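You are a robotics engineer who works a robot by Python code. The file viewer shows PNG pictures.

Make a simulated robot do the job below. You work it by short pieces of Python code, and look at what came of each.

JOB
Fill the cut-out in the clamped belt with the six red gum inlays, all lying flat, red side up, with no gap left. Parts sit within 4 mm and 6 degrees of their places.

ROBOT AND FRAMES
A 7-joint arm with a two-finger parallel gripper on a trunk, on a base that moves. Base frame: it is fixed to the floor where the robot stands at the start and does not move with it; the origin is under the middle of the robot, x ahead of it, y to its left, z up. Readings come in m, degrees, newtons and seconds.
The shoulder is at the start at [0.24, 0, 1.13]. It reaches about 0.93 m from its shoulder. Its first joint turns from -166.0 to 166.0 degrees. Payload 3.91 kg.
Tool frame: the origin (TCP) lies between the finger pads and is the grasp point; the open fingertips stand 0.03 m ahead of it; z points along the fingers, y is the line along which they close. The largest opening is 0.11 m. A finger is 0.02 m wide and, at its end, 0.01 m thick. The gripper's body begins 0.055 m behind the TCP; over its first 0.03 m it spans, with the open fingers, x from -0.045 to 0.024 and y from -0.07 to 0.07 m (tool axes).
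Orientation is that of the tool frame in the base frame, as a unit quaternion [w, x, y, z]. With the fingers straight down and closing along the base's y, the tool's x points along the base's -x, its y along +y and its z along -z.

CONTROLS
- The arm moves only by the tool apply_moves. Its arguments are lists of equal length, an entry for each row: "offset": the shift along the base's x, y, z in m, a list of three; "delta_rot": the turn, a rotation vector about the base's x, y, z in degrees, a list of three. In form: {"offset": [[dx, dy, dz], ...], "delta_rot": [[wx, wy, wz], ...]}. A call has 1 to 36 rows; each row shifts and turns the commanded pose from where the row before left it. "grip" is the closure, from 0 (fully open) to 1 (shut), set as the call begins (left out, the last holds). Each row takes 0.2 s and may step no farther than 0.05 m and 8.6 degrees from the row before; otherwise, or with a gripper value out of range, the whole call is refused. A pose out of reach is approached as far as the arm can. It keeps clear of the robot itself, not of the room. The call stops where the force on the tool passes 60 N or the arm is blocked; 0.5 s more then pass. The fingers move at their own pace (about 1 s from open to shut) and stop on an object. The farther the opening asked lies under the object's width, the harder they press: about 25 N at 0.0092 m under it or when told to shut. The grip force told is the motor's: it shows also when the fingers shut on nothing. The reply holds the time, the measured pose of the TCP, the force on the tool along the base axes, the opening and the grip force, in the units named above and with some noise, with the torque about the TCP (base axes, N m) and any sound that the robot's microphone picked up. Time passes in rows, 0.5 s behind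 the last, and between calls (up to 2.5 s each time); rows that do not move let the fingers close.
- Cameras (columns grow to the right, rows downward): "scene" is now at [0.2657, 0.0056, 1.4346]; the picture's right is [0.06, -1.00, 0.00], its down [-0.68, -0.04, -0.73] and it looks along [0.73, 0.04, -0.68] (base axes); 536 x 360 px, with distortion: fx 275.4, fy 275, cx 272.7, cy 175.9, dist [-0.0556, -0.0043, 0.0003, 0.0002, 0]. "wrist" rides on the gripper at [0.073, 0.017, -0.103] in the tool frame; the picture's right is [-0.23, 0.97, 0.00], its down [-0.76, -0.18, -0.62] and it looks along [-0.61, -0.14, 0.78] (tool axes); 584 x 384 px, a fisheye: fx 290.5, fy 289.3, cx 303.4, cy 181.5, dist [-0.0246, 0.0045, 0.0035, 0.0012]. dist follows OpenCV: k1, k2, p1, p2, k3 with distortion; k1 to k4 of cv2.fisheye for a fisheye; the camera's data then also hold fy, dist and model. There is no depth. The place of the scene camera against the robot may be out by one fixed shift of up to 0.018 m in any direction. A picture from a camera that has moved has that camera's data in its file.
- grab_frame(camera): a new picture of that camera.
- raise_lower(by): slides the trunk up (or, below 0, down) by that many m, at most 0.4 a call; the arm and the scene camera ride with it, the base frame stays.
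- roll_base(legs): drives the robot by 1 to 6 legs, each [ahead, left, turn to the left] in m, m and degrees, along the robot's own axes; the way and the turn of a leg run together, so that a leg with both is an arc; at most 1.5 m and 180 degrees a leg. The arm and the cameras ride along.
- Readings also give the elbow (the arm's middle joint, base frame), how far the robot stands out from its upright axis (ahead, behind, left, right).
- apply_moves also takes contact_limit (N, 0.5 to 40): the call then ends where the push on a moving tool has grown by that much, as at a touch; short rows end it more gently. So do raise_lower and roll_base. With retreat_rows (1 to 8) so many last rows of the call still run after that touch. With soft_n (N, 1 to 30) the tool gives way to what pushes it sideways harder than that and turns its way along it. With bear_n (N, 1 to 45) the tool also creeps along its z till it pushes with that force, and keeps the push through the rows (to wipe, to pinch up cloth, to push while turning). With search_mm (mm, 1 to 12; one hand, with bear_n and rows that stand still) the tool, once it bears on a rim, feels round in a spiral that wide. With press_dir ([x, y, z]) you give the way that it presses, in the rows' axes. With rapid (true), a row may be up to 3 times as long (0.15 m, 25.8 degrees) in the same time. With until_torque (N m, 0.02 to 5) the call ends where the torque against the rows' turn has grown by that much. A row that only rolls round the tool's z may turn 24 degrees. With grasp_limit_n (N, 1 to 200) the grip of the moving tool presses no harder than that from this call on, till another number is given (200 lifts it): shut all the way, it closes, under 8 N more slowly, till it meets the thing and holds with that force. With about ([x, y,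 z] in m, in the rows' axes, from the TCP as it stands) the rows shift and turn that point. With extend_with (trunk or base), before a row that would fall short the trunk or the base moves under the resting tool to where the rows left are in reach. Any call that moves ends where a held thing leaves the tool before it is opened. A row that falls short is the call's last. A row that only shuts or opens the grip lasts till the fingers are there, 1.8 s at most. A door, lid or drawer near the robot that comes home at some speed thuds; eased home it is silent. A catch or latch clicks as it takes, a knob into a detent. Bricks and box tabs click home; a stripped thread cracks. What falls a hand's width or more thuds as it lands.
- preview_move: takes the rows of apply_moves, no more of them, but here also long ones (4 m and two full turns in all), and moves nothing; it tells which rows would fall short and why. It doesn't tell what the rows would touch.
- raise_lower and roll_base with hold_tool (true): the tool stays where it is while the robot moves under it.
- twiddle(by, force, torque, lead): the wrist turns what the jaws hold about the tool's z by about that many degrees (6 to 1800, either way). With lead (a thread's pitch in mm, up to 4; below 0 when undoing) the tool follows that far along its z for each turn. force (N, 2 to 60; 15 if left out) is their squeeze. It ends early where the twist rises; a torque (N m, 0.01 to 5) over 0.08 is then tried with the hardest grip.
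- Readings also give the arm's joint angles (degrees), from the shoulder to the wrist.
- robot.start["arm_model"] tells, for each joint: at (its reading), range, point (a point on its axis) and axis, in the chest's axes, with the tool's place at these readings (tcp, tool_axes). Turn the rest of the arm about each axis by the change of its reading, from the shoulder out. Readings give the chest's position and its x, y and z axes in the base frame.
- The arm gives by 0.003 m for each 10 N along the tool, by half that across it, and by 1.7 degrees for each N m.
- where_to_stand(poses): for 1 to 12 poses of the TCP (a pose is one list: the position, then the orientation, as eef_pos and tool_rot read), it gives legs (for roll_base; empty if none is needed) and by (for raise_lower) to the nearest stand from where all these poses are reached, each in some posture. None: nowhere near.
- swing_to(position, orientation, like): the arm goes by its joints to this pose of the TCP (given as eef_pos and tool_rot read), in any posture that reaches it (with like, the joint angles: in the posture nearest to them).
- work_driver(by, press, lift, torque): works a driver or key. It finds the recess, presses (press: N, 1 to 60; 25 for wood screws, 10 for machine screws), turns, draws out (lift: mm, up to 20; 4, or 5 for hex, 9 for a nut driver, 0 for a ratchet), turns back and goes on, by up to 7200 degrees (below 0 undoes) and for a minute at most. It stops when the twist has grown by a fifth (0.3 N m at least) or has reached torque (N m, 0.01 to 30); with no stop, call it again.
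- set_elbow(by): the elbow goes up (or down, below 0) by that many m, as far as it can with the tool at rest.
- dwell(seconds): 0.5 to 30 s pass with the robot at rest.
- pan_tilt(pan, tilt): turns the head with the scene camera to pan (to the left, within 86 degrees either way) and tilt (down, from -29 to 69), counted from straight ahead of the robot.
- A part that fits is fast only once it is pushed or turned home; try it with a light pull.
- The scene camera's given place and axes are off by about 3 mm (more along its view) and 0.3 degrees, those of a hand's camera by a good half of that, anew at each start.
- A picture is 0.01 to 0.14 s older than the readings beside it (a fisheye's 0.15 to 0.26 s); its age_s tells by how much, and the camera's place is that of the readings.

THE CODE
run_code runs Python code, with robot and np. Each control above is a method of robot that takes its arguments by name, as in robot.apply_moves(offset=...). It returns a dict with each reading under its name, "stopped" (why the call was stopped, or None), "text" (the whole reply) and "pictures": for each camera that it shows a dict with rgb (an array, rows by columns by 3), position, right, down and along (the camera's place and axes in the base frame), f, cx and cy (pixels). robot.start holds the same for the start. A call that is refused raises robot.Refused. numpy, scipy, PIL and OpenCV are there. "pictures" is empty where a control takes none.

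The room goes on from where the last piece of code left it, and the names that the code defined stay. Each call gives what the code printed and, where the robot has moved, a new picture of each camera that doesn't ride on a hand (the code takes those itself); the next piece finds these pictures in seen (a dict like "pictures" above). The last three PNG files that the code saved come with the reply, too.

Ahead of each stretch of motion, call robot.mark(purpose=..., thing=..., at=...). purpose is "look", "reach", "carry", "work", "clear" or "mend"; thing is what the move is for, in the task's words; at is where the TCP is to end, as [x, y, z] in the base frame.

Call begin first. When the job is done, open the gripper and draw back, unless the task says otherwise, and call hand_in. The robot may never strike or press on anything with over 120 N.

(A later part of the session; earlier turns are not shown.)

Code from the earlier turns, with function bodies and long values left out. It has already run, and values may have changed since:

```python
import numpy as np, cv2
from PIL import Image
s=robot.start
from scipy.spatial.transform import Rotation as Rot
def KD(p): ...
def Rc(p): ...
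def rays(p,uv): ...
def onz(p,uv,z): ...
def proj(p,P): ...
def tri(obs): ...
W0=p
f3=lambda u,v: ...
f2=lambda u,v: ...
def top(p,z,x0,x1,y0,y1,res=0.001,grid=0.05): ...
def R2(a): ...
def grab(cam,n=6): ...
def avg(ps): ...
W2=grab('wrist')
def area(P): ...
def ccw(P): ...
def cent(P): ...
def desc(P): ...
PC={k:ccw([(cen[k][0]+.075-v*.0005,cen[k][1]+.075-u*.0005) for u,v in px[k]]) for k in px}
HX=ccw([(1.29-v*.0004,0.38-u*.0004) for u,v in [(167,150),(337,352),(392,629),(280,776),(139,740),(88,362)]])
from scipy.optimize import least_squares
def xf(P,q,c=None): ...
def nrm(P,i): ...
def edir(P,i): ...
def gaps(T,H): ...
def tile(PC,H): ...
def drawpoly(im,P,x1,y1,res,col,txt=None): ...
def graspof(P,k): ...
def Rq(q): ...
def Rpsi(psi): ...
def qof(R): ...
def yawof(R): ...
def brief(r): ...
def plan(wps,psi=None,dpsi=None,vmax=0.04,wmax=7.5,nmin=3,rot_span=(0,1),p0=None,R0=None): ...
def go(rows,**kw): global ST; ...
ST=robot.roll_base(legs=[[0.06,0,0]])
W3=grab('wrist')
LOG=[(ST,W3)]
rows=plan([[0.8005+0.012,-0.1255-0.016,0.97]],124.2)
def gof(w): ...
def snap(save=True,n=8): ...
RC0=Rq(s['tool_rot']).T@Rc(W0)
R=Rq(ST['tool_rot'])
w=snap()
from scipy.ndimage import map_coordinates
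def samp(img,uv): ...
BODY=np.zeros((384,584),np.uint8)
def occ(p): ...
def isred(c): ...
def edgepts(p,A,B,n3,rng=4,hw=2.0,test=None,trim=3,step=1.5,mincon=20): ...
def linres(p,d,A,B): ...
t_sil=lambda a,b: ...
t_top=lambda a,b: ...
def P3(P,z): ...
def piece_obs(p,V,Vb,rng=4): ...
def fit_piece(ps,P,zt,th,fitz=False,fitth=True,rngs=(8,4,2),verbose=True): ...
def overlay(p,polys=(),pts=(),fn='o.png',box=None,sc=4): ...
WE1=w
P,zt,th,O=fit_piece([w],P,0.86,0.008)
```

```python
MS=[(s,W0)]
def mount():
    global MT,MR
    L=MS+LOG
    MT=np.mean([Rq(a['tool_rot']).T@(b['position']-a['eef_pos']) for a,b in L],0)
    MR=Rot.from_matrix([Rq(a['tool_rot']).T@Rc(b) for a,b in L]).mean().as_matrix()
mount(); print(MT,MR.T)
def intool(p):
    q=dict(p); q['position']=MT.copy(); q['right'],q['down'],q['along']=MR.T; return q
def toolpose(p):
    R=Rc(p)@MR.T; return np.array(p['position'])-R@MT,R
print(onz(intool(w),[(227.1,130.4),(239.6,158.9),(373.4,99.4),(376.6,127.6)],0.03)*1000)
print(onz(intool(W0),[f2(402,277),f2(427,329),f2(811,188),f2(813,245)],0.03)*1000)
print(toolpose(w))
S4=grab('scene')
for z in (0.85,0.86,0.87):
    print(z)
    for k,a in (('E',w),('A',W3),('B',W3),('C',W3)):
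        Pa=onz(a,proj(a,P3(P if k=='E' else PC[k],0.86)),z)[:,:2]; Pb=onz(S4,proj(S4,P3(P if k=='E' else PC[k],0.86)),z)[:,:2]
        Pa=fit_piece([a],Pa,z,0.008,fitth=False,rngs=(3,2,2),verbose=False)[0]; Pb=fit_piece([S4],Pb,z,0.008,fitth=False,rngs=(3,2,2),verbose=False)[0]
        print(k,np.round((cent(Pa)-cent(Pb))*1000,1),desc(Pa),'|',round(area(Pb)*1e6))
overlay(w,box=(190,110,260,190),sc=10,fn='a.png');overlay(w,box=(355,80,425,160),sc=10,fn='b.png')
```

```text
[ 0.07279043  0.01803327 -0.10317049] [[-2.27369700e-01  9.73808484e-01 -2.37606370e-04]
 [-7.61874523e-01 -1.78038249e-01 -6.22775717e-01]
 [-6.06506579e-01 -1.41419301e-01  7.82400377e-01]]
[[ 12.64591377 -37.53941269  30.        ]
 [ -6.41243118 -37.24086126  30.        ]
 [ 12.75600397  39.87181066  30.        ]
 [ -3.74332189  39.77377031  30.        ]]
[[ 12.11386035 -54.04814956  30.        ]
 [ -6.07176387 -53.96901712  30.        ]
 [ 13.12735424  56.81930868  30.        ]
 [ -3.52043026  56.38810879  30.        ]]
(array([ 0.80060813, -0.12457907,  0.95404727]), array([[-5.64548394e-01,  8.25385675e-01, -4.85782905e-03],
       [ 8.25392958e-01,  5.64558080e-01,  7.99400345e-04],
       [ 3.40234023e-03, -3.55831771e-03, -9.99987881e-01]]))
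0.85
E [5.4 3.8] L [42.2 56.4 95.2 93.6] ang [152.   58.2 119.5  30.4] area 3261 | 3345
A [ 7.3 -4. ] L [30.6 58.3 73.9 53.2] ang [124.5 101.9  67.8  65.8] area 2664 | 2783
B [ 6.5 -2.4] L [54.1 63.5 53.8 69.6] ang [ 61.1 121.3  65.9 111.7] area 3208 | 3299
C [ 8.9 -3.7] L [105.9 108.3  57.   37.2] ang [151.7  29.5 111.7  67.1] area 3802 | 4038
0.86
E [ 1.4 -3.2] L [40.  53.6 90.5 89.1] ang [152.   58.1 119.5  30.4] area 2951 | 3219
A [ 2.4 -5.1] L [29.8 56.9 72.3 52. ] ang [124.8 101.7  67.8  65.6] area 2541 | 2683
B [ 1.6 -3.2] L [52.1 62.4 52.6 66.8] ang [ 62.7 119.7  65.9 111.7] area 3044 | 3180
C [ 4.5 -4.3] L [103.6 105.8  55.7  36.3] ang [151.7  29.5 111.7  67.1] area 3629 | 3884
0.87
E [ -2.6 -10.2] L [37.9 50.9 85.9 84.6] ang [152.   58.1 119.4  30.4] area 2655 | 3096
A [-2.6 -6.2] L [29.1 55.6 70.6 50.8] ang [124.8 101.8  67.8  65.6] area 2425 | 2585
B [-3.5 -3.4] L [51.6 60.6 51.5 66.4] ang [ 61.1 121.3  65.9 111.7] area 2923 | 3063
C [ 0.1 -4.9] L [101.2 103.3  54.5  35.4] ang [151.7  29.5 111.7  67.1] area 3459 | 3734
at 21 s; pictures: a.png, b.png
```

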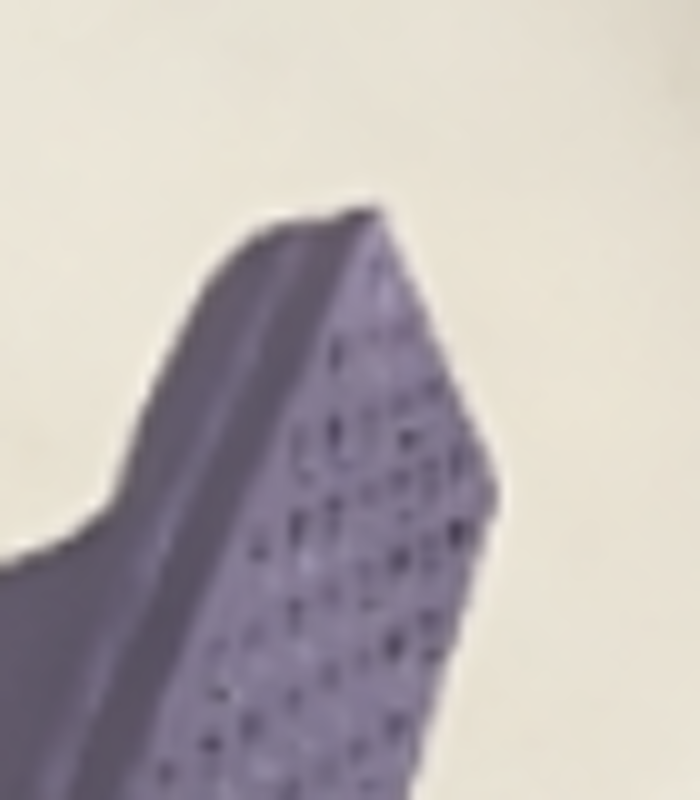

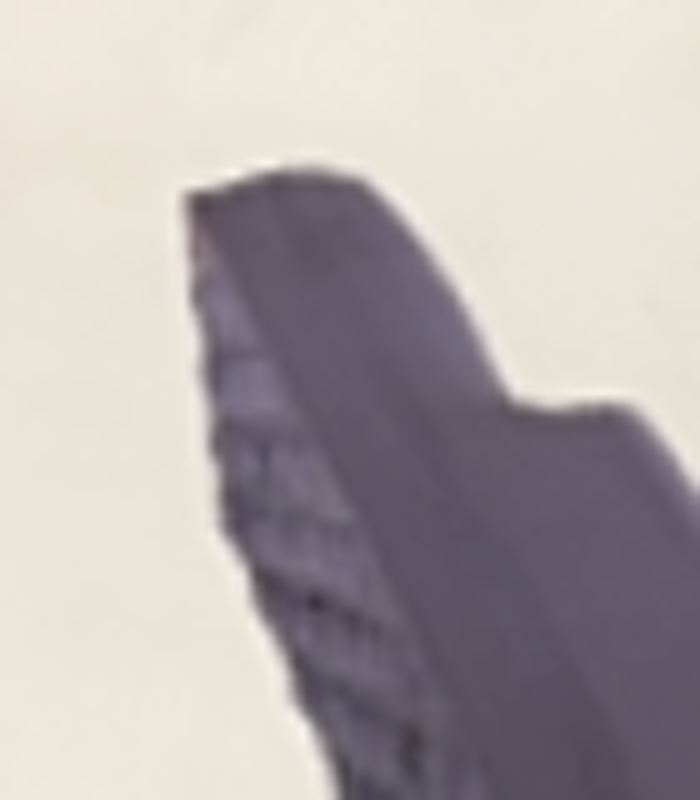

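```python
DT=np.array([-0.003,-0.0012,0.0]); DR=np.zeros(3)
def cor(p,DT_=None,DR_=None):
    dt=DT if DT_ is None else DT_; dr=DR if DR_ is None else DR_
    occ(p); t,R=toolpose(p); q=dict(p); q['position']=t+R@(MT+dt); q['right'],q['down'],q['along']=(R@Rot.from_rotvec(dr).as_matrix()@MR).T; return q
def now():
    p=robot.grab_frame(camera='wrist')['pictures']['wrist']; return toolpose(p)
def go(rows,**kw):
    global ST
    ST=robot.apply_moves(**rows,**kw); brief(ST)
    p=robot.grab_frame(camera='wrist')['pictures']['wrist']; MS.append(({a:b for a,b in ST.items() if a!='pictures'},{a:b for a,b in p.items() if a!='rgb'}))
    t,R=toolpose(p); print('   by cam',np.round(t*1000,2),'yaw %.2f'%yawof(R),'tilt',np.round(np.degrees(R[:2,2]),2)); return ST
MS+=LOG
def mount():
    global MT,MR
    MT=np.mean([Rq(a['tool_rot']).T@(b['position']-a['eef_pos']) for a,b in MS],0)
    MR=Rot.from_matrix([Rq(a['tool_rot']).T@Rc(b) for a,b in MS]).mean().as_matrix()
def pl(wps,psi=None,**kw):
    t,R=now(); return plan(wps,psi,p0=t,R0=R,**kw)
P,zt,th,O=fit_piece([cor(WE1)],P,0.858,0.008,fitth=False)
g=graspof(P,'E'); print(g); PC['E']=P
go(pl([[*g['p'],0.898]],g['a']-180,vmax=0.025))
WE2=snap()
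P,zt,th,O=fit_piece([cor(WE1),cor(WE2)],P,0.858,0.008,fitz=True)
P,zt,th,O=fit_piece([cor(WE1),cor(WE2)],P,zt,th,fitz=True)
print(graspof(P,'E'))
```

```text
L [40.5 54.2 91.5 90. ] ang [152.   58.2 119.5  30.4] area 3011 zt 858.00 th 8.00 rms 0.077 [(0, 0, 31), (1, 1, 43), (2, 0, 60), (3, 0, 59)]
{'p': array([ 0.80271042, -0.13253584]), 'a': np.float64(303.8008172933045), 'w': np.float64(0.04576290818716211), 'ov': np.float64(0.012838360164001084), 'off': np.float64(0.016069621629640762)}
t 22.5 pos [0.8023, -0.1329, 0.8994] yaw 123.95 tilt [0.11 0.2 ] F [-0.6, 0.4, 0.1] T [-0.03, 0.01, 0.0] w 0.0762 gf 0.0 
   q [0.4, 89.8, 94.5, 53.8, 87.6, 86.6, 107.8] elbow [0.9977, 0.1727, 1.1257] chest z 1.1288 stopped None
   by cam [ 802.54 -133.13  898.47] yaw 124.00 tilt [0.33 0.17]
img 2 cam in tool [  72.75   17.75 -102.1 ] [-0.02 -0.19 -0.07]
L [36.9 50.1 87.4 86.8] ang [152.2  58.3 120.3  29.2] area 2636 zt 865.57 th 11.11 rms 0.682 [(0, 0, 29), (1, 0, 43), (1, 1, 41), (2, 0, 59), (3, 0, 59), (0, 0, 40), (1, 0, 60), (1, 1, 56), (2, 0, 57), (3, 0, 55)]
L [36.8 50.1 87.3 86.8] ang [152.2  58.3 120.3  29.2] area 2634 zt 865.60 th 11.10 rms 0.684 [(0, 0, 29), (1, 0, 43), (1, 1, 41), (2, 0, 59), (3, 0, 59), (0, 0, 40), (1, 0, 60), (1, 1, 56), (2, 0, 57), (3, 0, 54)]
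{'p': array([ 0.80241386, -0.12885817]), 'a': np.float64(303.0792234247832), 'w': np.float64(0.042492193057227734), 'ov': np.float64(0.01107922481088286), 'off': np.float64(0.01602226661360473)}
at 22 s; pictures: scene, w0.png
```

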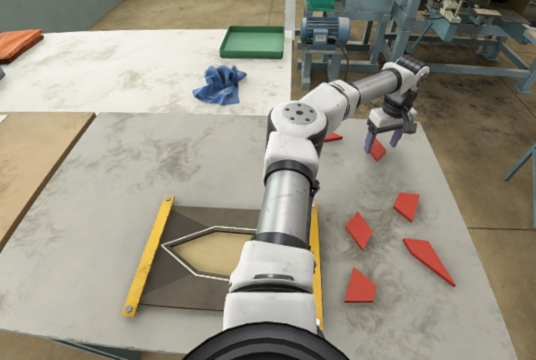

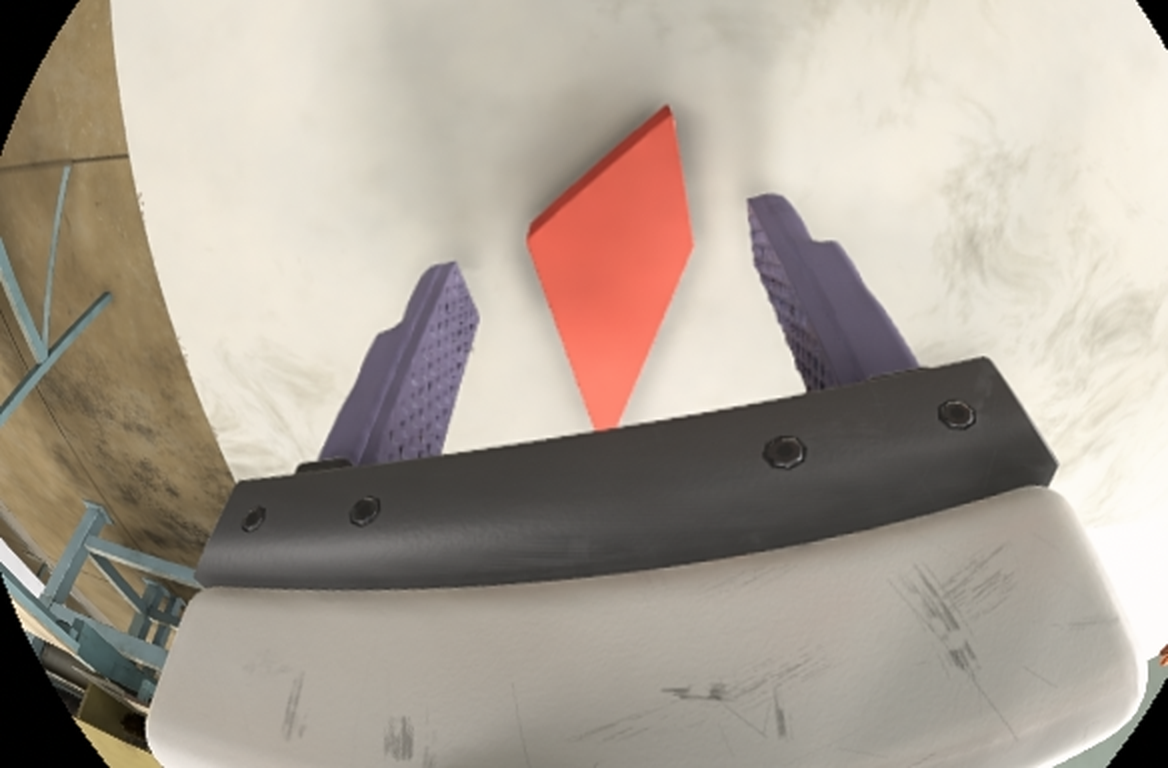

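```python
AM=s['arm_model']
def fk(q,chest=None):
    R=np.eye(3);t=np.zeros(3)
    for a0,pt,ax,qi in zip(AM['at'],AM['point'],AM['axis'],q):
        ax=np.array(ax)/np.linalg.norm(ax); Ri=Rot.from_rotvec(ax*np.radians(qi-a0)).as_matrix(); pt=np.array(pt)
        t=t+R@(pt-Ri@pt); R=R@Ri
    p=t+R@np.array(AM['tcp']); R=R@np.array(AM['tool_axes']).T
    if chest is not None:
        C=np.array(chest['chest axes']).T; return np.array(chest['chest position'])+C@p,C@R
    return p,R
for a,b in MS:
    p_,R_=fk(a['joint angles'],a); t,R=toolpose(b); R1=Rq(a['tool_rot'])
    print(a['chest position'],a['chest axes'])
    for nm,pp,RR in (('fk ',p_,R_),('cam',t,R),('eef',np.array(a['eef_pos']),R1)): print('  ',nm,np.round(pp*1000,1),'%.2f'%yawof(RR),np.round(np.degrees(RR[:2,2]),2))
for ww in (WE1,WE2):
    Q=fit_piece([cor(ww)],PC['E'],0.86,0.009,fitth=True)[0]; print(graspof(Q,'E'))
def moved(p,d):
    q=dict(p); q['position']=p['position']+d[:3]; q['right'],q['down'],q['along']=(Rot.from_rotvec(d[3:]).as_matrix()@Rc(p)).T; return q
def topf(p,z,x0,x1,y0,y1,res):
    xs=np.arange(x1,x0,-res); ys=np.arange(y1,y0,-res)
    X,Y=np.meshgrid(xs,ys,indexing='ij'); uv=proj(p,np.c_[X.ravel(),Y.ravel(),np.full(X.size,z)]).reshape(X.shape+(2,)).astype(np.float32)
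    f=p['f32']; ok=(1-occ(p))*((f[...,2]>0.82*f[...,0])&(f[...,1]>110)); ok=cv2.erode(ok.astype(np.uint8),np.ones((7,7),np.uint8))
    g=cv2.remap(np.log(f.mean(2)+1),uv[...,0],uv[...,1],cv2.INTER_CUBIC); m=cv2.remap(ok,uv[...,0],uv[...,1],cv2.INTER_NEAREST)
    return cv2.GaussianBlur(g,(0,0),1.0)-cv2.GaussianBlur(g*m,(0,0),5)/(cv2.GaussianBlur(m.astype(np.float32),(0,0),5)+1e-4),m,X,Y
def matches(a,b,z,c,h=0.3,res=0.0008,pw=14,sr=9):
    ga,ma,X,Y=topf(a,z,c[0]-h,c[0]+h,c[1]-h,c[1]+h,res); gb,mb,_,_=topf(b,z,c[0]-h,c[0]+h,c[1]-h,c[1]+h,res); out=[]
    for i in range(pw+sr,ga.shape[0]-pw-sr,pw):
        for j in range(pw+sr,ga.shape[1]-pw-sr,pw):
            sl=np.s_[i-pw:i+pw+1,j-pw:j+pw+1]
            if not(ma[sl].all() and mb[sl].all()) or ga[sl].std()<0.004: continue
            cc=cv2.matchTemplate(gb[i-pw-sr:i+pw+sr+1,j-pw-sr:j+pw+sr+1],ga[sl],cv2.TM_CCOEFF_NORMED); u,v=np.unravel_index(cc.argmax(),cc.shape)
            if cc.max()<0.85 or not(0<u<2*sr and 0<v<2*sr): continue
            gr=np.array([cc[u+1,v]-cc[u-1,v],cc[u,v+1]-cc[u,v-1]])/2; hx=(cc[u+1,v+1]+cc[u-1,v-1]-cc[u+1,v-1]-cc[u-1,v+1])/4
            H=np.array([[cc[u+1,v]+cc[u-1,v]-2*cc[u,v],hx],[hx,cc[u,v+1]+cc[u,v-1]-2*cc[u,v]]]); d=np.array([u,v])-sr-np.linalg.solve(H,gr)
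            out.append([*proj(a,[X[i,j],Y[i,j],z])[0],*proj(b,[X[i,j]-d[0]*res,Y[i,j]-d[1]*res,z])[0]])
    return np.array(out).reshape(-1,4)
a,b=cor(WE1),cor(WE2); m=matches(a,b,0.852,(0.8,-0.13)); print(len(m))
for z in (0.85,0.855):
    def res(x): return (proj(moved(b,x[:6]*1e-3),onz(moved(a,np.r_[0,0,0,x[6:8],0]*1e-3),m[:,:2],z))-m[:,2:]).ravel()
    o=least_squares(res,np.zeros(8),loss='soft_l1',f_scale=0.2); print(z,np.round(o.x[:3],2),np.round(np.degrees(o.x[3:]*1e-3),3),np.median(abs(o.fun)))
```

```text
[0.14, -0.0002, 1.1311] [[1.0, 0.0, 0.0], [0.0, 1.0, 0.0], [0.0, 0.0, 1.0]]
   fk  [ 359.9 -281.9 1204.2] 180.05 [ 0.01 -0.06]
   cam [ 361.5 -280.8 1203.6] 180.09 [-0.03  0.03]
   eef [ 360.6 -281.3 1203.8] 180.11 [ 0.   -0.11]
[0.9059, 0.6239, 1.1305] [[0.2736, -0.9618, -0.0006], [0.9618, 0.2736, 0.0], [0.0001, -0.0005, 1.0]]
   fk  [ 695.2  335.3 1203.4] 105.93 [-0.06 -0.  ]
   cam [ 696.4  334.1 1203.4] 105.96 [-0.04 -0.04]
   eef [ 696.7  333.9 1203. ] 105.85 [0. 0.]
[0.9071, 0.624, 1.1288] [[0.2736, -0.9618, 0.0], [0.9618, 0.2736, -0.0001], [0.0001, 0.0, 1.0]]
   fk  [ 801.6 -123.9  953.4] 124.53 [-0.26  0.1 ]
   cam [ 800.6 -124.6  954. ] 124.37 [-0.28  0.05]
   eef [ 801.2 -124.9  954.2] 124.46 [-0.2   0.11]
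[0.907, 0.6239, 1.1288] [[0.2736, -0.9618, -0.0001], [0.9618, 0.2736, 0.0], [0.0, -0.0001, 1.0]]
   fk  [ 802.8 -131.9  897.6] 123.95 [0.29 0.22]
   cam [ 802.5 -133.1  898.5] 124.00 [0.33 0.17]
   eef [ 802.3 -132.9  899.4] 123.95 [0.11 0.2 ]
L [39.8 53.6 90.3 89.1] ang [152.1  58.1 119.4  30.4] area 2940 zt 860.00 th 8.98 rms 0.076 [(0, 0, 31), (1, 1, 43), (2, 0, 60), (3, 0, 59)]
{'p': array([ 0.8025024 , -0.13188502]), 'a': np.float64(303.79766351326606), 'w': np.float64(0.0453008240553725), 'ov': np.float64(0.012484124696533594), 'off': np.float64(0.015918602281309813)}
L [38.2 52.3 88.1 87.5] ang [152.   58.3 119.4  30.3] area 2791 zt 860.00 th 11.67 rms 0.081 [(0, 0, 40), (1, 0, 60), (1, 1, 56), (2, 0, 58), (3, 0, 55)]
{'p': array([ 0.80353345, -0.13144949]), 'a': np.float64(303.49783118733944), 'w': np.float64(0.04432010164204769), 'ov': np.float64(0.011605706776079971), 'off': np.float64(0.015770888115134385)}
117
0.85 [0.94 0.27 3.63] [-0.486 -0.398  0.243 -0.472 -1.011] 0.05861627885644083
0.855 [0.88 0.47 4.89] [-0.487 -0.398  0.243 -0.473 -1.011] 0.058610652031191535
at 22 s; pictures: none, as the robot has not moved
```

```python
WE3=snap(save=False); print(WE3['position'],WE2['position'],WE3['age_s'],WE2['noise'],WE3['noise'],WE1['noise'])
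Q=fit_piece([cor(WE3)],PC['E'],0.86,0.009,fitth=True)[0]; print(graspof(Q,'E'))
print(np.abs(WE3['f32']-WE2['f32']).mean(),toolpose(WE3))
Image.fromarray(np.clip(128+4*(WE3['f32']-WE2['f32']),0,255).astype(np.uint8)).save('a.png')
```

```text
img 3 cam in tool [  72.75   17.75 -102.1 ] [-0.02 -0.19 -0.07]
[ 0.7762 -0.063   1.0017] [ 0.7762 -0.063   1.0017] 0.182 5.011388 5.2580237 9.1683
L [38.2 52.3 88.  87.5] ang [152.   58.4 119.4  30.3] area 2790 zt 860.00 th 11.66 rms 0.081 [(0, 0, 40), (1, 0, 60), (1, 1, 56), (2, 0, 58), (3, 0, 56)]
{'p': array([ 0.8035337 , -0.13145046]), 'a': np.float64(303.4987290284914), 'w': np.float64(0.0443161447348005), 'ov': np.float64(0.011614497717958083), 'off': np.float64(0.01575787797092898)}
3.0711966 (array([ 0.8025381 , -0.13312978,  0.8984725 ]), array([[-5.59140825e-01,  8.29053072e-01,  5.70450034e-03],
       [ 8.29072345e-01,  5.59133697e-01,  2.92493199e-03],
       [-7.64654516e-04,  6.36489235e-03, -9.99979452e-01]]))
at 22 s; pictures: a.png
```

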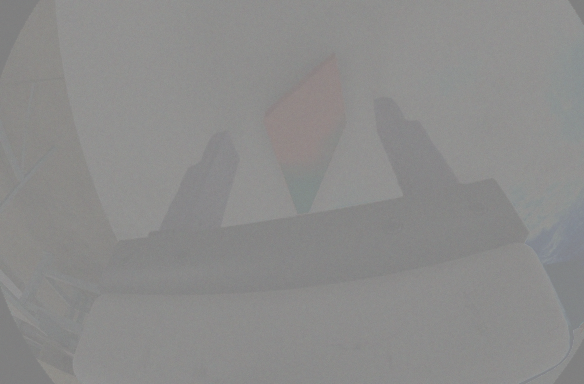

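```python
for i in range(8):
    ww=grab('wrist',1); Q=fit_piece([cor(ww)],Q,0.86,0.0117,fitth=False,rngs=(2,),verbose=False)[0]; print(ww['age_s'],round(area(Q)*1e6,1),np.round(cent(Q)*1000,2))
```

```text
0.182 2791.3 [ 810.13 -145.99]
0.182 2790.5 [ 810.13 -145.99]
0.182 2791.9 [ 810.14 -146.01]
0.182 2791.5 [ 810.14 -146.  ]
0.182 2792.2 [ 810.14 -146.01]
0.182 2789.3 [ 810.13 -145.97]
0.182 2790.4 [ 810.13 -145.99]
0.182 2791.0 [ 810.13 -145.99]
at 22 s; pictures: none, as the robot has not moved
```

```python
ST=robot.dwell(seconds=0.5); brief(ST)
WE3=snap(save=False); print(WE3['position'],WE2['position'],WE3['age_s'])
Q=fit_piece([cor(WE3)],PC['E'],0.86,0.009,fitth=True)[0]; print(graspof(Q,'E'))
t,R=toolpose(WE3); print('   by cam',np.round(t*1000,2),'yaw %.2f'%yawof(R),'tilt',np.round(np.degrees(R[:2,2]),2))
Image.fromarray(np.clip(128+4*(WE3['f32']-WE2['f32']),0,255).astype(np.uint8)).save('a.png')
```

```text
t 23.0 pos [0.8026, -0.1327, 0.8996] yaw 123.95 tilt [0.21 0.15] F [-0.1, -0.3, 0.0] T [0.02, 0.03, -0.02] w 0.0762 gf 0.1 
   q [0.3, 89.8, 94.5, 53.9, 87.6, 86.5, 107.7] elbow [0.9977, 0.1727, 1.1257] chest z 1.1288 stopped None
img 4 cam in tool [  72.63   17.76 -102.21] [ 0.05 -0.11 -0.11]
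[ 0.7764 -0.0628  1.0019] [ 0.7762 -0.063   1.0017] 0.191
L [39.2 53.6 90.1 89.6] ang [152.   58.3 119.4  30.3] area 2929 zt 860.00 th 11.93 rms 0.080 [(0, 0, 41), (1, 0, 62), (1, 1, 57), (2, 0, 57), (3, 0, 53)]
{'p': array([ 0.80394197, -0.13237984]), 'a': np.float64(303.50487506468687), 'w': np.float64(0.04540644848602238), 'ov': np.float64(0.011895003094586576), 'off': np.float64(0.01612348372887129)}
   by cam [ 802.79 -132.97  898.71] yaw 124.04 tilt [0.33 0.14]
at 23 s; pictures: scene, a.png
```

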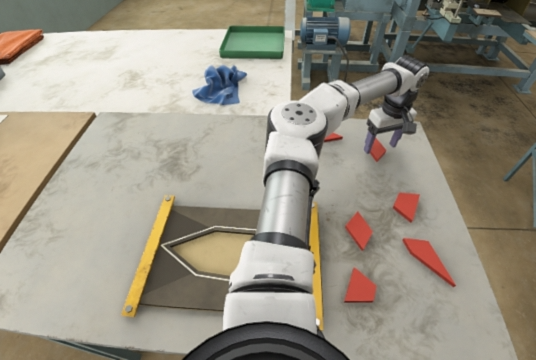

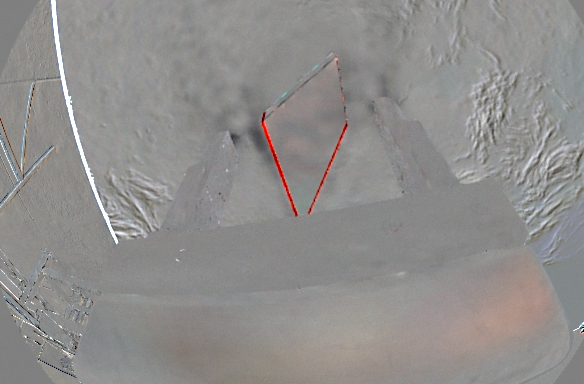

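```python
def still(rows,n=3):
    return dict(offset=rows['offset']+[[0,0,0]]*n,delta_rot=rows['delta_rot']+[[0,0,0]]*n)
def cat(*rs): return dict(offset=sum([r['offset'] for r in rs],[]),delta_rot=sum([r['delta_rot'] for r in rs],[]))
def lin(d,n): return dict(offset=[[float(v)/n for v in d]]*n,delta_rot=[[0,0,0]]*n)
mount()
g=graspof(Q,'E')
rows=cat(pl([[*g['p'],0.892]],g['a']-180,nmin=2),lin([0,0,-0.024],20))
go(rows,contact_limit=3); print(ST['text'])
ST=robot.dwell(seconds=0.5); brief(ST)
WE4=snap()
t,R=toolpose(WE4); print('   by cam',np.round(t*1000,2),'yaw %.2f'%yawof(R),'tilt',np.round(np.degrees(R[:2,2]),2),fk(ST['joint angles'],ST)[0])
Q=fit_piece([cor(WE4)],Q,0.86,0.012,fitth=True)[0]; print(graspof(Q,'E'))
```

```text
t 26.6 pos [0.8034, -0.1323, 0.8792] yaw 123.44 tilt [ 0.05 -0.16] F [0.4, -0.3, 0.2] T [-0.01, -0.01, 0.02] w 0.0762 gf 0.0 
   q [0.1, 88.4, 95.2, 54.1, 88.4, 84.8, 108.4] elbow [0.9965, 0.1701, 1.1138] chest z 1.1288 stopped stopped in row 16: the force on the tool changed by as much as was asked; the commanded pose now lies on the row's line, as far along as the tool got
   by cam [ 803.91 -132.92  881.02] yaw 123.22 tilt [ 0.04 -0.16]
t: 26.6
eef_pos: [0.8034, -0.1323, 0.8792]
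tool_rot: [0.001, 0.474, 0.881, -0.001]
force: [0.4, -0.3, 0.2]
wrist_torque: [-0.01, -0.01, 0.02]
gripper_width: 0.0762
grip_force: 0.0
joint angles: [0.1, 88.4, 95.2, 54.1, 88.4, 84.8, 108.4]
elbow: [0.9965, 0.1701, 1.1138]
joints allow a turn about the tool's z of: [60.0, -280.0]
trunk travel left (down, up): [-0.644, 0.038]
robot x, y, heading: [0.8669, 0.759, -74.3]
stands out: [0.889, 0.34, 0.34, 0.367]
chest position: [0.9071, 0.6241, 1.1288]
chest axes: [[0.2736, -0.9618, 0.0001], [0.9618, 0.2736, 0.0], [0.0, 0.0001, 1.0]]
head pan, tilt: [0.1, 49.9]
stopped in row 16: the force on the tool changed by as much as was asked; the commanded pose now lies on the row's line, as far along as the tool got
t 27.2 pos [0.8034, -0.1323, 0.8791] yaw 123.44 tilt [ 0.15 -0.21] F [-0.2, -0.2, -0.1] T [0.0, 0.04, -0.03] w 0.0762 gf 0.0 
   q [0.1, 88.4, 95.2, 54.1, 88.4, 84.8, 108.4] elbow [0.9965, 0.1701, 1.1138] chest z 1.1288 stopped None
img 5 cam in tool [  71.78   18.36 -104.92] [0.16 0.01 0.17]
   by cam [ 803.86 -132.92  881.03] yaw 123.23 tilt [ 0.06 -0.17] [ 0.80399805 -0.13171334  0.87919736]
L [39.4 54.  90.5 89.9] ang [152.1  58.2 119.4  30.3] area 2960 zt 860.00 th 12.03 rms 0.114 [(0, 0, 46), (1, 0, 69), (1, 1, 64), (2, 0, 44), (3, 0, 39)]
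{'p': array([ 0.80396253, -0.13279236]), 'a': np.float64(303.36065973042747), 'w': np.float64(0.04567843445937836), 'ov': np.float64(0.011933392074948812), 'off': np.float64(0.0161474914505515)}
at 27 s; pictures: scene, w0.png
```

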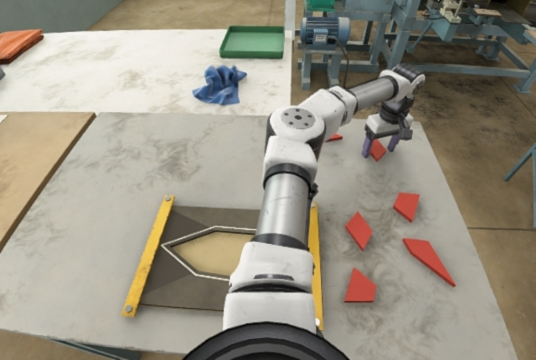

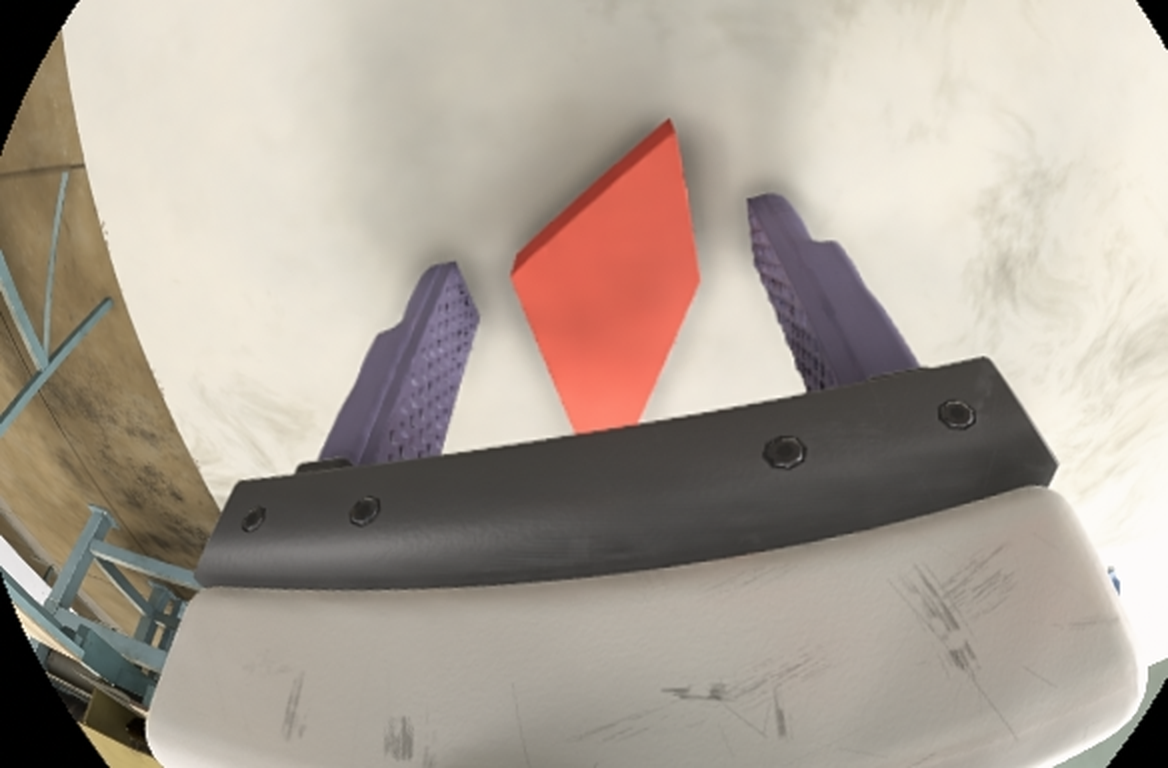

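```python
go(still(lin([0,0,0.0065],2),1))
go(lin([0,0,0],4),grip=1.0,grasp_limit_n=12)
WE5=snap()
print(fk(ST['joint angles'],ST)[0])
Q5=fit_piece([cor(WE5)],Q,0.86,0.012,fitth=True)[0]; print(graspof(Q5,'E'))
overlay(WE5,box=(220,50,400,230),sc=6,fn='a.png')
```

```text
t 28.0 pos [0.8014, -0.1318, 0.8855] yaw 123.44 tilt [ 0.15 -0.21] F [0.3, -0.3, -0.2] T [-0.02, -0.01, 0.0] w 0.0762 gf 0.1 
   q [-0.1, 88.9, 95.0, 54.6, 88.2, 85.2, 108.1] elbow [0.9982, 0.1753, 1.12] chest z 1.1288 stopped None
   by cam [ 804.78 -131.25  886.99] yaw 123.29 tilt [-0.03 -0.09]
t 30.9 pos [0.8031, -0.131, 0.8857] yaw 123.44 tilt [ 0.05 -0.16] F [0.0, -0.5, -0.8] T [-0.03, 0.0, 0.02] w 0.0446 gf 12.2 
   q [0.0, 88.9, 95.0, 54.5, 88.1, 85.2, 108.1] elbow [0.9973, 0.1701, 1.1203] chest z 1.1288 stopped None
   by cam [ 804.27 -131.43  886.97] yaw 123.30 tilt [-0.04 -0.08]
img 6 cam in tool [  71.53   18.93 -104.31] [0.13 0.04 0.1 ]
[ 0.80282888 -0.13098395  0.88537915]
L [39.9 54.1 90.3 89.2] ang [152.5  57.8 119.3  30.4] area 2952 zt 860.00 th 12.09 rms 0.094 [(0, 0, 29), (1, 0, 64), (1, 1, 62), (2, 0, 34), (3, 0, 42)]
{'p': array([ 0.80468692, -0.1329481 ]), 'a': np.float64(303.69707496649596), 'w': np.float64(0.045484786636876495), 'ov': np.float64(0.012189107722205716), 'off': np.float64(0.015900201803206726)}
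at 31 s; pictures: scene, w0.png, a.png
```

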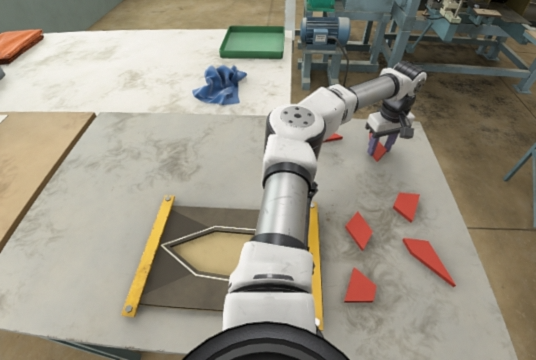

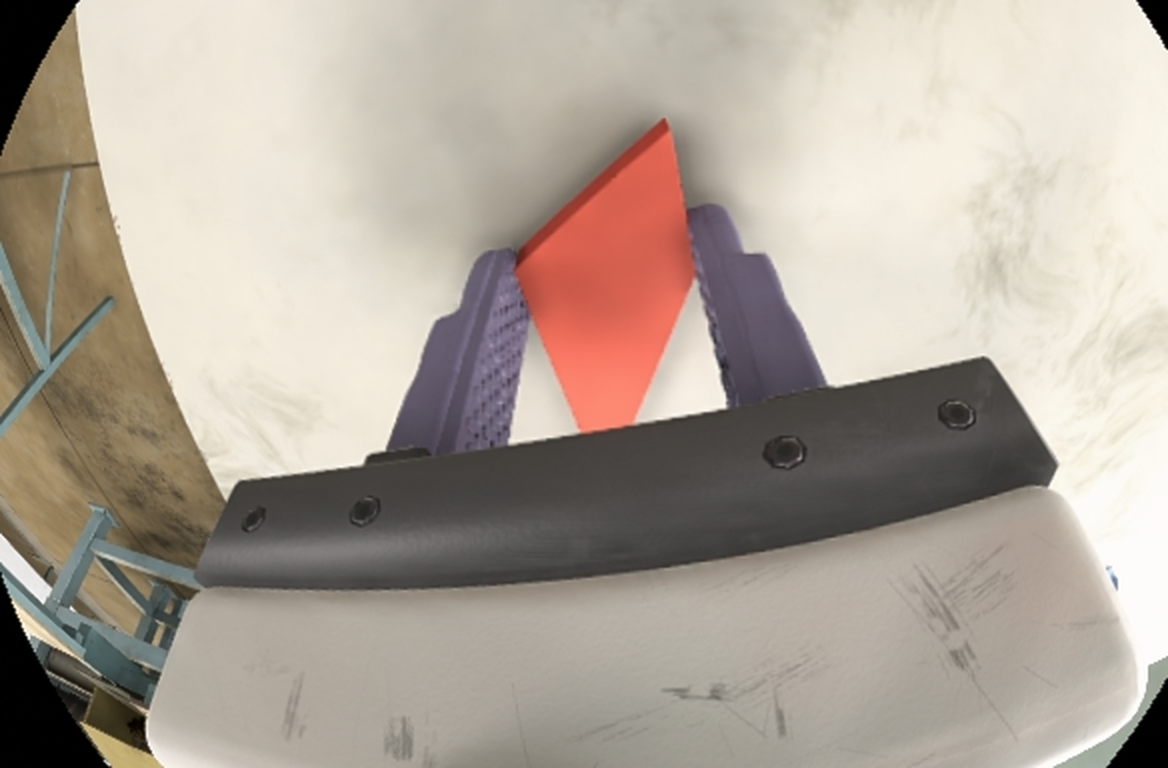

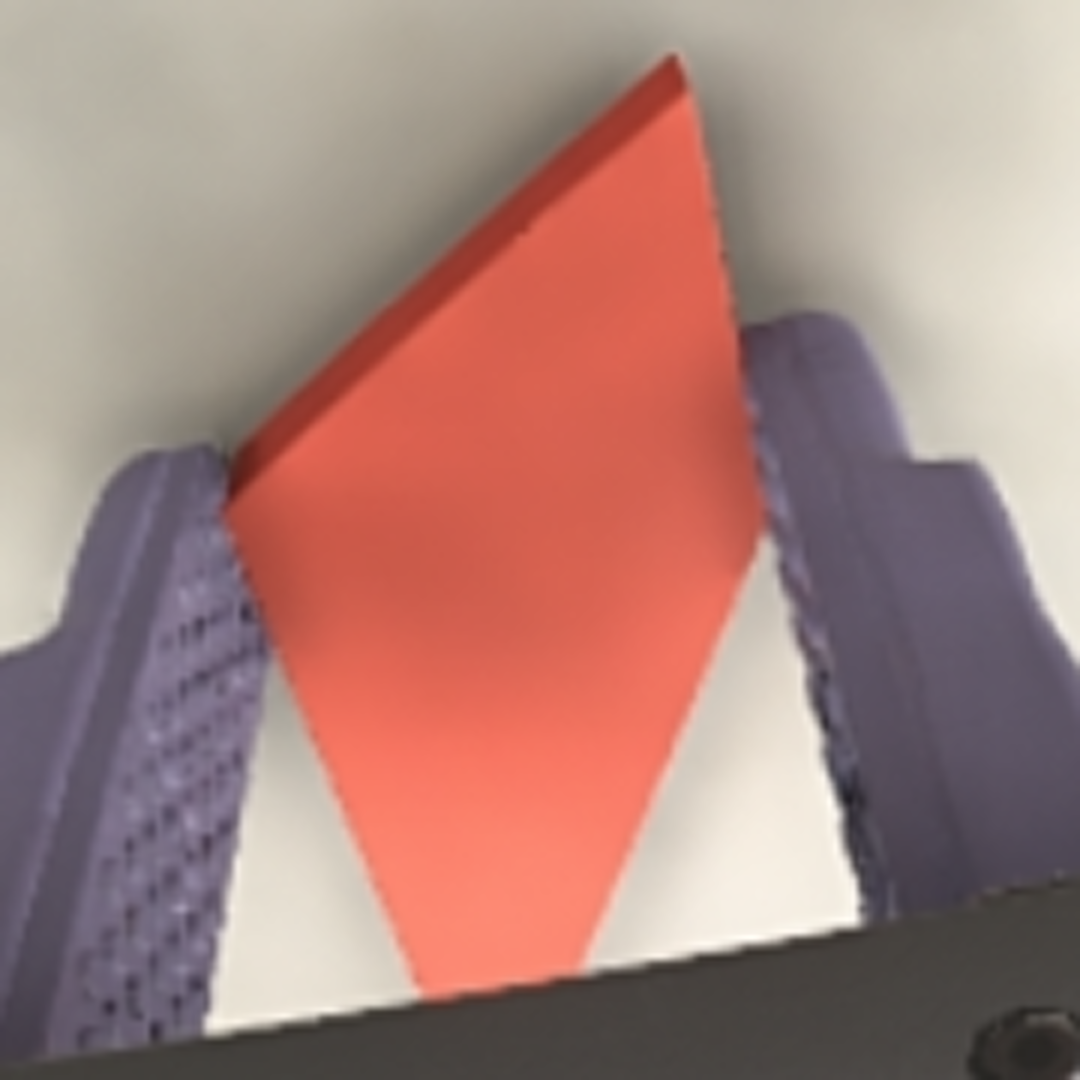

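```python
def virt(t,psi):
    q=dict(WE5); R=Rpsi(psi); q['position']=np.array(t)+R@(MT+DT); q['right'],q['down'],q['along']=(R@MR).T; return q
mask=occ(WE5)|cv2.dilate(isred(WE5['f32']).astype(np.uint8),np.ones((7,7),np.uint8))
def visf(v,H,z,mask):
    out=[]
    for i in range(len(H)):
        uv=np.round(proj(v,P3(H[i]+(H[(i+1)%len(H)]-H[i])*np.linspace(0,1,20)[:,None],z))).astype(int)
        out.append(np.mean([(0<=u<584 and 0<=w<384 and not mask[w,u]) for u,w in uv]))
    return np.round(out,2)
for t in ([1.03,0.12,0.96],[1.06,0.16,0.96],[1.08,0.18,0.95],[1.1,0.2,0.95],[1.12,0.22,0.95]):
    for psi in (140,150,160,170): print(t,psi,visf(virt(t,psi),HX,0.863,mask))
```

```text
[1.03, 0.12, 0.96] 140 [0.   0.   0.   0.85 1.   0.95]
[1.03, 0.12, 0.96] 150 [0.35 0.   0.1  1.   1.   1.  ]
[1.03, 0.12, 0.96] 160 [0.6 0.  0.3 1.  1.  1. ]
[1.03, 0.12, 0.96] 170 [0.85 0.   0.6  1.   0.85 1.  ]
[1.06, 0.16, 0.96] 140 [0.   0.   0.   0.95 1.   0.95]
[1.06, 0.16, 0.96] 150 [0.25 0.   0.1  1.   1.   1.  ]
[1.06, 0.16, 0.96] 160 [0.5  0.   0.15 1.   1.   1.  ]
[1.06, 0.16, 0.96] 170 [0.7  0.   0.3  1.   0.65 0.85]
[1.08, 0.18, 0.95] 140 [0.   0.   0.05 1.   1.   0.9 ]
[1.08, 0.18, 0.95] 150 [0.2  0.   0.05 1.   1.   1.  ]
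[1.08, 0.18, 0.95] 160 [0.4 0.  0.1 1.  1.  1. ]
[1.08, 0.18, 0.95] 170 [0.6  0.   0.15 1.   0.75 0.8 ]
[1.1, 0.2, 0.95] 140 [0.   0.   0.15 1.   1.   0.85]
[1.1, 0.2, 0.95] 150 [0.15 0.   0.05 1.   1.   1.  ]
[1.1, 0.2, 0.95] 160 [0.3  0.   0.   0.95 1.   1.  ]
[1.1, 0.2, 0.95] 170 [0.45 0.   0.   0.9  0.9  0.95]
[1.12, 0.22, 0.95] 140 [0.   0.   0.25 0.85 1.   0.85]
[1.12, 0.22, 0.95] 150 [0.1 0.  0.1 0.8 1.  1. ]
[1.12, 0.22, 0.95] 160 [0.25 0.   0.   0.6  0.85 1.  ]
[1.12, 0.22, 0.95] 170 [0.35 0.   0.   0.45 0.65 1.  ]
at 31 s; pictures: none, as the robot has not moved
```

```python
print(visf(virt([0.98,0.11,0.97],168),HX,0.863,mask))
mount()
def est(a,b):
    p_,R_=fk(a['joint angles'],a); t,R=toolpose(b)
    return (p_+t+np.array(a['eef_pos']))/3,Rot.from_matrix([R_,R,Rq(a['tool_rot'])]).mean().as_matrix()
e=[est(*MS[i]) for i in(-3,-2,-1)]
CP=(e[0][0]+[0,0,0.0065]+e[1][0]+e[2][0])/3; CR=Rot.from_matrix([x[1] for x in e]).mean().as_matrix(); print(CP,yawof(CR),np.degrees(CR[:2,2]))
CM=[]
def go(rows,**kw):
    global ST,CP,CR
    ST=robot.apply_moves(**rows,**kw); brief(ST)
    p=robot.grab_frame(camera='wrist')['pictures']['wrist']; MS.append(({a:b for a,b in ST.items() if a!='pictures'},{a:b for a,b in p.items() if a!='rgb'}))
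    t,R=est(*MS[-1])
    for o_,d_ in zip(rows['offset'],rows['delta_rot']): CP=CP+np.array(o_); CR=Rot.from_rotvec(d_,degrees=True).as_matrix()@CR
    if ST['stopped']: print('   planned',CP); CP=np.array([CP[0],CP[1],t[2]]) if np.linalg.norm((CP-t)[:2])<0.003 else t
    CM.append((CP.copy(),CR.copy(),len(MS)-1))
    print('   cmd',np.round(CP*1000,2),'est-cmd',np.round((t-CP)*1000,2),'fk-cmd',np.round((fk(ST['joint angles'],ST)[0]-CP)*1000,2),'yaw %.2f / %.2f'%(yawof(CR),yawof(R)),'tilt',np.round(np.degrees(R[:2,2]),2)); return ST
def pl(wps,psi=None,**kw): return plan(wps,psi,p0=CP,R0=CR,**kw)
def snap(save=True,n=8):
    w=grab('wrist',n); LOG.append((ST,w)); w['est']=est(ST,w); w['cmd']=(CP.copy(),CR.copy())
    if save: Image.fromarray(w['rgb']).resize((1168,768),Image.LANCZOS).save('w0.png')
    return w
def at(p,t,R):
    occ(p); q=dict(p); q['position']=np.array(t)+R@(MT+DT); q['right'],q['down'],q['along']=(R@Rot.from_rotvec(DR).as_matrix()@MR).T; return q
def intool(p): return at(p,np.zeros(3),np.eye(3))
ZG=CP[2]
robot.mark(purpose='carry',thing='red gum inlay',at=[1.144,0.32,0.892])
go(still(pl([CP+[0,0,0.08],CP+[0.02,0.03,0.09],[0.98,0.11,0.97]],168,rot_span=(0.1,1)),3))
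WH1=snap()
```

```text
[1.  1.  1.  0.9 0.3 1. ]
[ 0.80326785 -0.13157431  0.88588362] 123.35898570267042 [ 0.05951541 -0.15675203]
t 34.0 pos [0.9822, 0.1099, 0.9707] yaw 167.71 tilt [ 0.23 -0.02] F [0.0, 0.9, -0.6] T [0.01, 0.01, -0.01] w 0.0444 gf 12.1 
   q [-50.8, 99.2, 87.9, 119.7, 81.2, 87.4, 49.2] elbow [1.2445, 0.3534, 1.1879] chest z 1.1288 stopped None
   cmd [980. 110. 970.] est-cmd [ 1.14 -0.54  0.62] fk-cmd [ 1.16 -0.09  0.87] yaw 168.00 / 167.79 tilt [ 0.27 -0.1 ]
at 34 s; pictures: scene, w0.png
```

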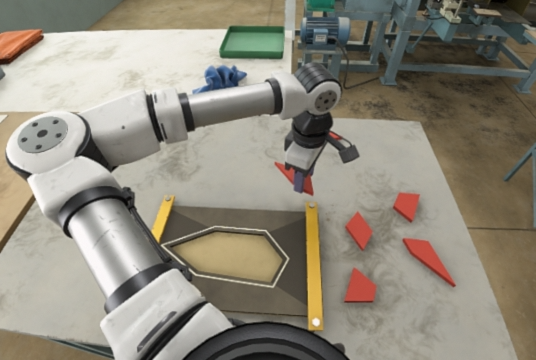

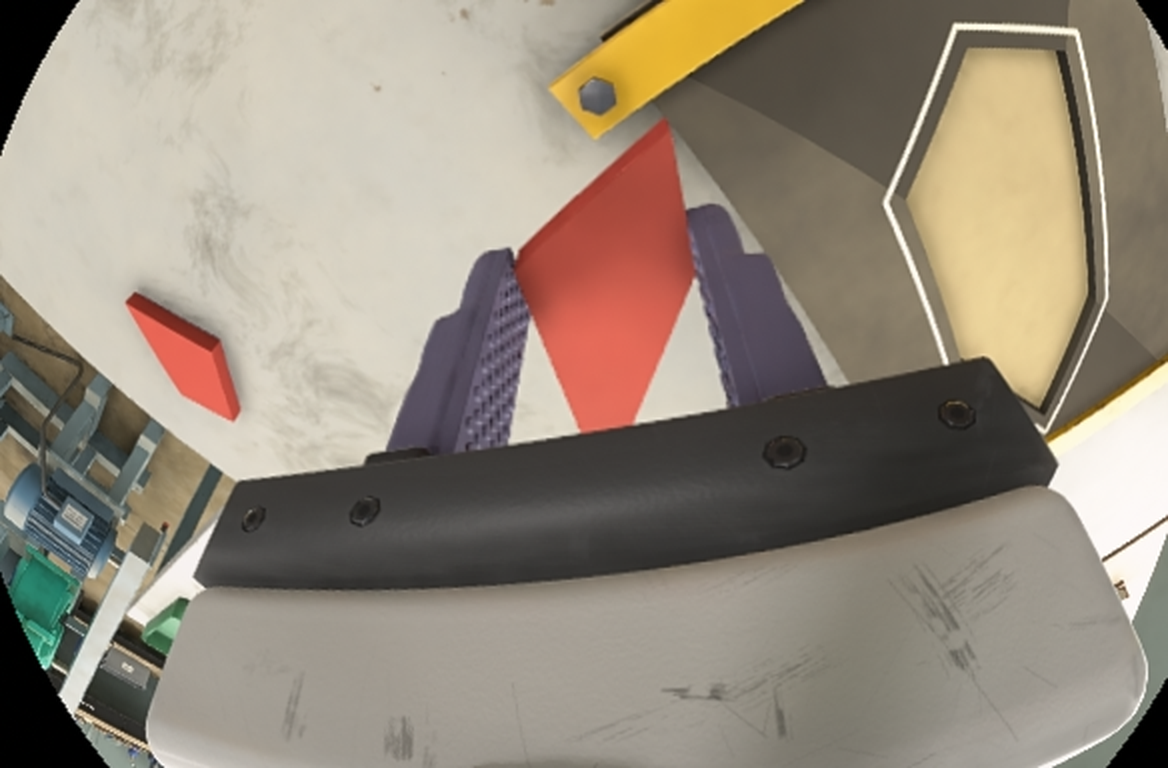

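```python
S5=grab('scene')
def istan(c): return (c[...,0]>120)&(c[...,0]<1.4*c[...,1])&(c[...,2]<0.85*c[...,1])
def isdark(c): return (c[...,0]<175)&(c[...,0]<1.45*c[...,1]+3)&(c[...,2]<1.08*c[...,1]+2)
t_floor=lambda a,b: istan(a)&isdark(b)&(a[...,0]>b[...,0]+30)
t_wtop=lambda a,b: isdark(a)&isdark(b)&(a[...,0]<b[...,0]-10)
def ridgepts(p,A,B,rng=4,trim=4,step=2.0):
    L=np.linalg.norm(np.diff(proj(p,[A,B]),axis=0)); m=int((L-2*trim)/step)
    if m<2: return np.zeros((0,2))
    f=np.linspace(trim/L,1-trim/L,m); P=A+(B-A)*f[:,None]; uv=proj(p,P); t=proj(p,P+(B-A)*1e-3)-uv; t/=np.linalg.norm(t,axis=1)[:,None]
    n=np.c_[t[:,1],-t[:,0]]; ds=.25; ss=np.arange(-rng-8,rng+8.01,ds); n3=np.cross(B-A,[0,0,1]); n3/=np.linalg.norm(n3)
    ppm=abs(((proj(p,P+n3*1e-3)-uv)*n).sum(1))
    prof=sum(samp(p['f32'],uv[:,None]+ss[None,:,None]*n[:,None]+d*t[:,None]) for d in(-.7,0,.7))/3
    M=cv2.dilate(occ(p),np.ones((5,5),np.uint8)) if p['model']=='fisheye' else np.zeros(p['f32'].shape[:2]); out=[]
    for i in range(m):
        u=np.round(uv[i]).astype(int)
        if not(0<=u[0]<M.shape[1] and 0<=u[1]<M.shape[0]) or M[u[1],u[0]]: continue
        b=prof[i,:,2]; k=int(min(7,ppm[i]*1.3+1.6)/ds); idx=np.where(abs(ss)<=rng)[0]; sc=cv2.GaussianBlur(b[None].astype(np.float32),(0,0),k/3)[0][idx]-np.maximum(b[idx-k],b[idx+k]); j=idx[sc.argmax()]
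        if sc.max()<25 or not(isdark(prof[i,j-k]) and isdark(prof[i,j+k])) or prof[i,j,2]<0.72*prof[i,j,0]: continue
        e=[]
        for sg in(-1,1):
            seg=b[j+sg*np.arange(k+1)]; h=(b[j]+seg[-1])/2; c=np.where((seg[:-1]>=h)&(seg[1:]<h))[0]
            if len(c): c=c[0]; e.append(ss[j]+sg*ds*(c+(seg[c]-h)/(seg[c]-seg[c+1])))
        if len(e)==2: out.append(uv[i]+np.mean(e)*n[i])
    return np.array(out).reshape(-1,2)
def n3of(H,i): return np.r_[nrm(H,i),0]
def offs(H,d):
    n=np.array([nrm(H,i) for i in range(len(H))]); m=np.roll(n,1,0); return H+d*(n+m)/(1+(n*m).sum(1))[:,None]
def hexlines(H,zb,dp,wo): return [P3(H,zb),P3(H,zb-dp),P3(offs(H,wo),zb+0.0002)]
def hex_obs(p,H,zb,dp,wo,rng=4,only=None):
    V=hexlines(H,zb,dp,wo); obs=[]
    for i in range(6):
        j=(i+1)%6; n=n3of(H,i); obs.append((i,2,ridgepts(p,V[2][i],V[2][j],rng)))
        if only: continue
        if (p['position']-V[0][i])@n>0: obs.append((i,0,edgepts(p,V[0][i],V[0][j],n,rng,test=t_floor,step=2))); continue
        dm=(V[1][i]+V[1][j])/2-p['position']; wd=abs(linres(p,dm/np.linalg.norm(dm),V[0][i],V[0][j]))
        if wd>3.2: obs.append((i,0,edgepts(p,V[0][i],V[0][j],n,min(rng,2),hw=min(2,wd/2),test=t_wtop,step=2)))
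        obs.append((i,1,edgepts(p,V[1][i],V[1][j],n,rng,test=t_floor,step=2)))
    return [o for o in obs if len(o[2])>=4]
def fit_hex(ps,H,zb,dp,wo,fitz=False,rngs=(8,4,2,2)):
    x=np.r_[H.ravel(),zb,dp,wo]*1000
    for rng in rngs:
        x0=x.copy(); pr=lambda x:(x[:12].reshape(6,2)/1000,*(x[12:]/1000))
        O=[(p,i,b,rays(p,uv),uv) for p in ps for i,b,uv in hex_obs(p,*pr(x),rng)]
        def res(x):
            V=hexlines(*pr(x)); return np.concatenate([linres(p,d,V[b][i],V[b][(i+1)%6]) for p,i,b,d,_ in O]+[(x-x0)*.02])
        free=np.r_[np.ones(12,bool),fitz,rng<=4,True]
        def full(y): z=x0.copy(); z[free]=y; return z
        o=least_squares(lambda y:res(full(y)),x0[free],loss='soft_l1',f_scale=0.3); x=full(o.x)
    print(desc(pr(x)[0]),np.round(x[12:],2),'rms %.3f'%np.sqrt(np.mean(o.fun**2)),[(i,b,len(d)) for p,i,b,d,_ in O])
    return (*pr(x),O)
v=at(WH1,*WH1['est'])
H,zb,dp,wo,O=fit_hex([v],HX,0.86,0.006,0.008); print(H)
overlay(v,[(V,(0,0,255)) for V in hexlines(H,zb,dp,wo)[:1]],[o[4] for o in O],box=(400,0,584,240),sc=5)
H2=fit_hex([S5],H,0.86,0.006,0.008,rngs=(3,2,2))[0]; print(H2)
PF,zt,th,O=fit_piece([v],PC['F'],0.86,0.012,fitth=False,rngs=(6,4,2,2)); print(PF,graspof(PF,'F'))
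overlay(v,[(P3(PF,zt),(0,0,255))],[o[4] for o in O],box=(40,130,140,230),sc=6,fn='a.png')
```

```text
L [152.8  56.5  73.8 114.2 103.1  90.7] ang [151.9 110.2 115.2 131.3 150.3  61.1] area 19649 [860.     7.98   9.31] rms 0.155 [(0, 2, 62), (0, 0, 59), (0, 1, 59), (1, 2, 26), (1, 0, 20), (2, 2, 43), (2, 0, 38), (3, 2, 35), (3, 0, 36), (5, 2, 31), (5, 0, 28), (5, 1, 27)]
[[1.15090127 0.34245337]
 [0.99946345 0.32243907]
 [0.98703633 0.26733813]
 [1.04527014 0.2220696 ]
 [1.1573937  0.24357946]
 [1.23577248 0.31059036]]
L [153.   56.7  73.4 112.3 106.4  92.6] ang [152.  110.3 115.1 131.4 151.8  59.5] area 19711 [860.     9.77   9.05] rms 0.076 [(0, 2, 35), (0, 0, 33), (1, 2, 12), (1, 0, 10), (2, 2, 13), (2, 1, 12), (3, 2, 21), (3, 1, 21), (4, 2, 24), (4, 1, 19), (5, 2, 16), (5, 0, 13)]
[[1.14907629 0.34537756]
 [0.99735558 0.3255691 ]
 [0.98478954 0.27032551]
 [1.04266299 0.22522125]
 [1.15306023 0.24604637]
 [1.23581276 0.31288985]]
L [70.5 41.2 56.2 66.5] ang [ 47.6 131.8  67.3 113.4] area 2801 zt 860.00 th 12.00 rms 0.197 [(0, 0, 31), (1, 0, 15), (2, 0, 20), (2, 1, 20), (3, 0, 29), (3, 1, 28)]
[[ 0.91213559 -0.16292496]
 [ 0.97974162 -0.18307266]
 [ 1.01484815 -0.16143047]
 [ 0.96913424 -0.12868969]] {'p': array([ 0.97440907, -0.15583376]), 'a': np.float64(211.3215463165385), 'w': np.float64(0.05197153028976387), 'ov': np.float64(0.019208962279462116), 'off': np.float64(0.007695456386049182)}
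at 34 s; pictures: o.png, a.png
```

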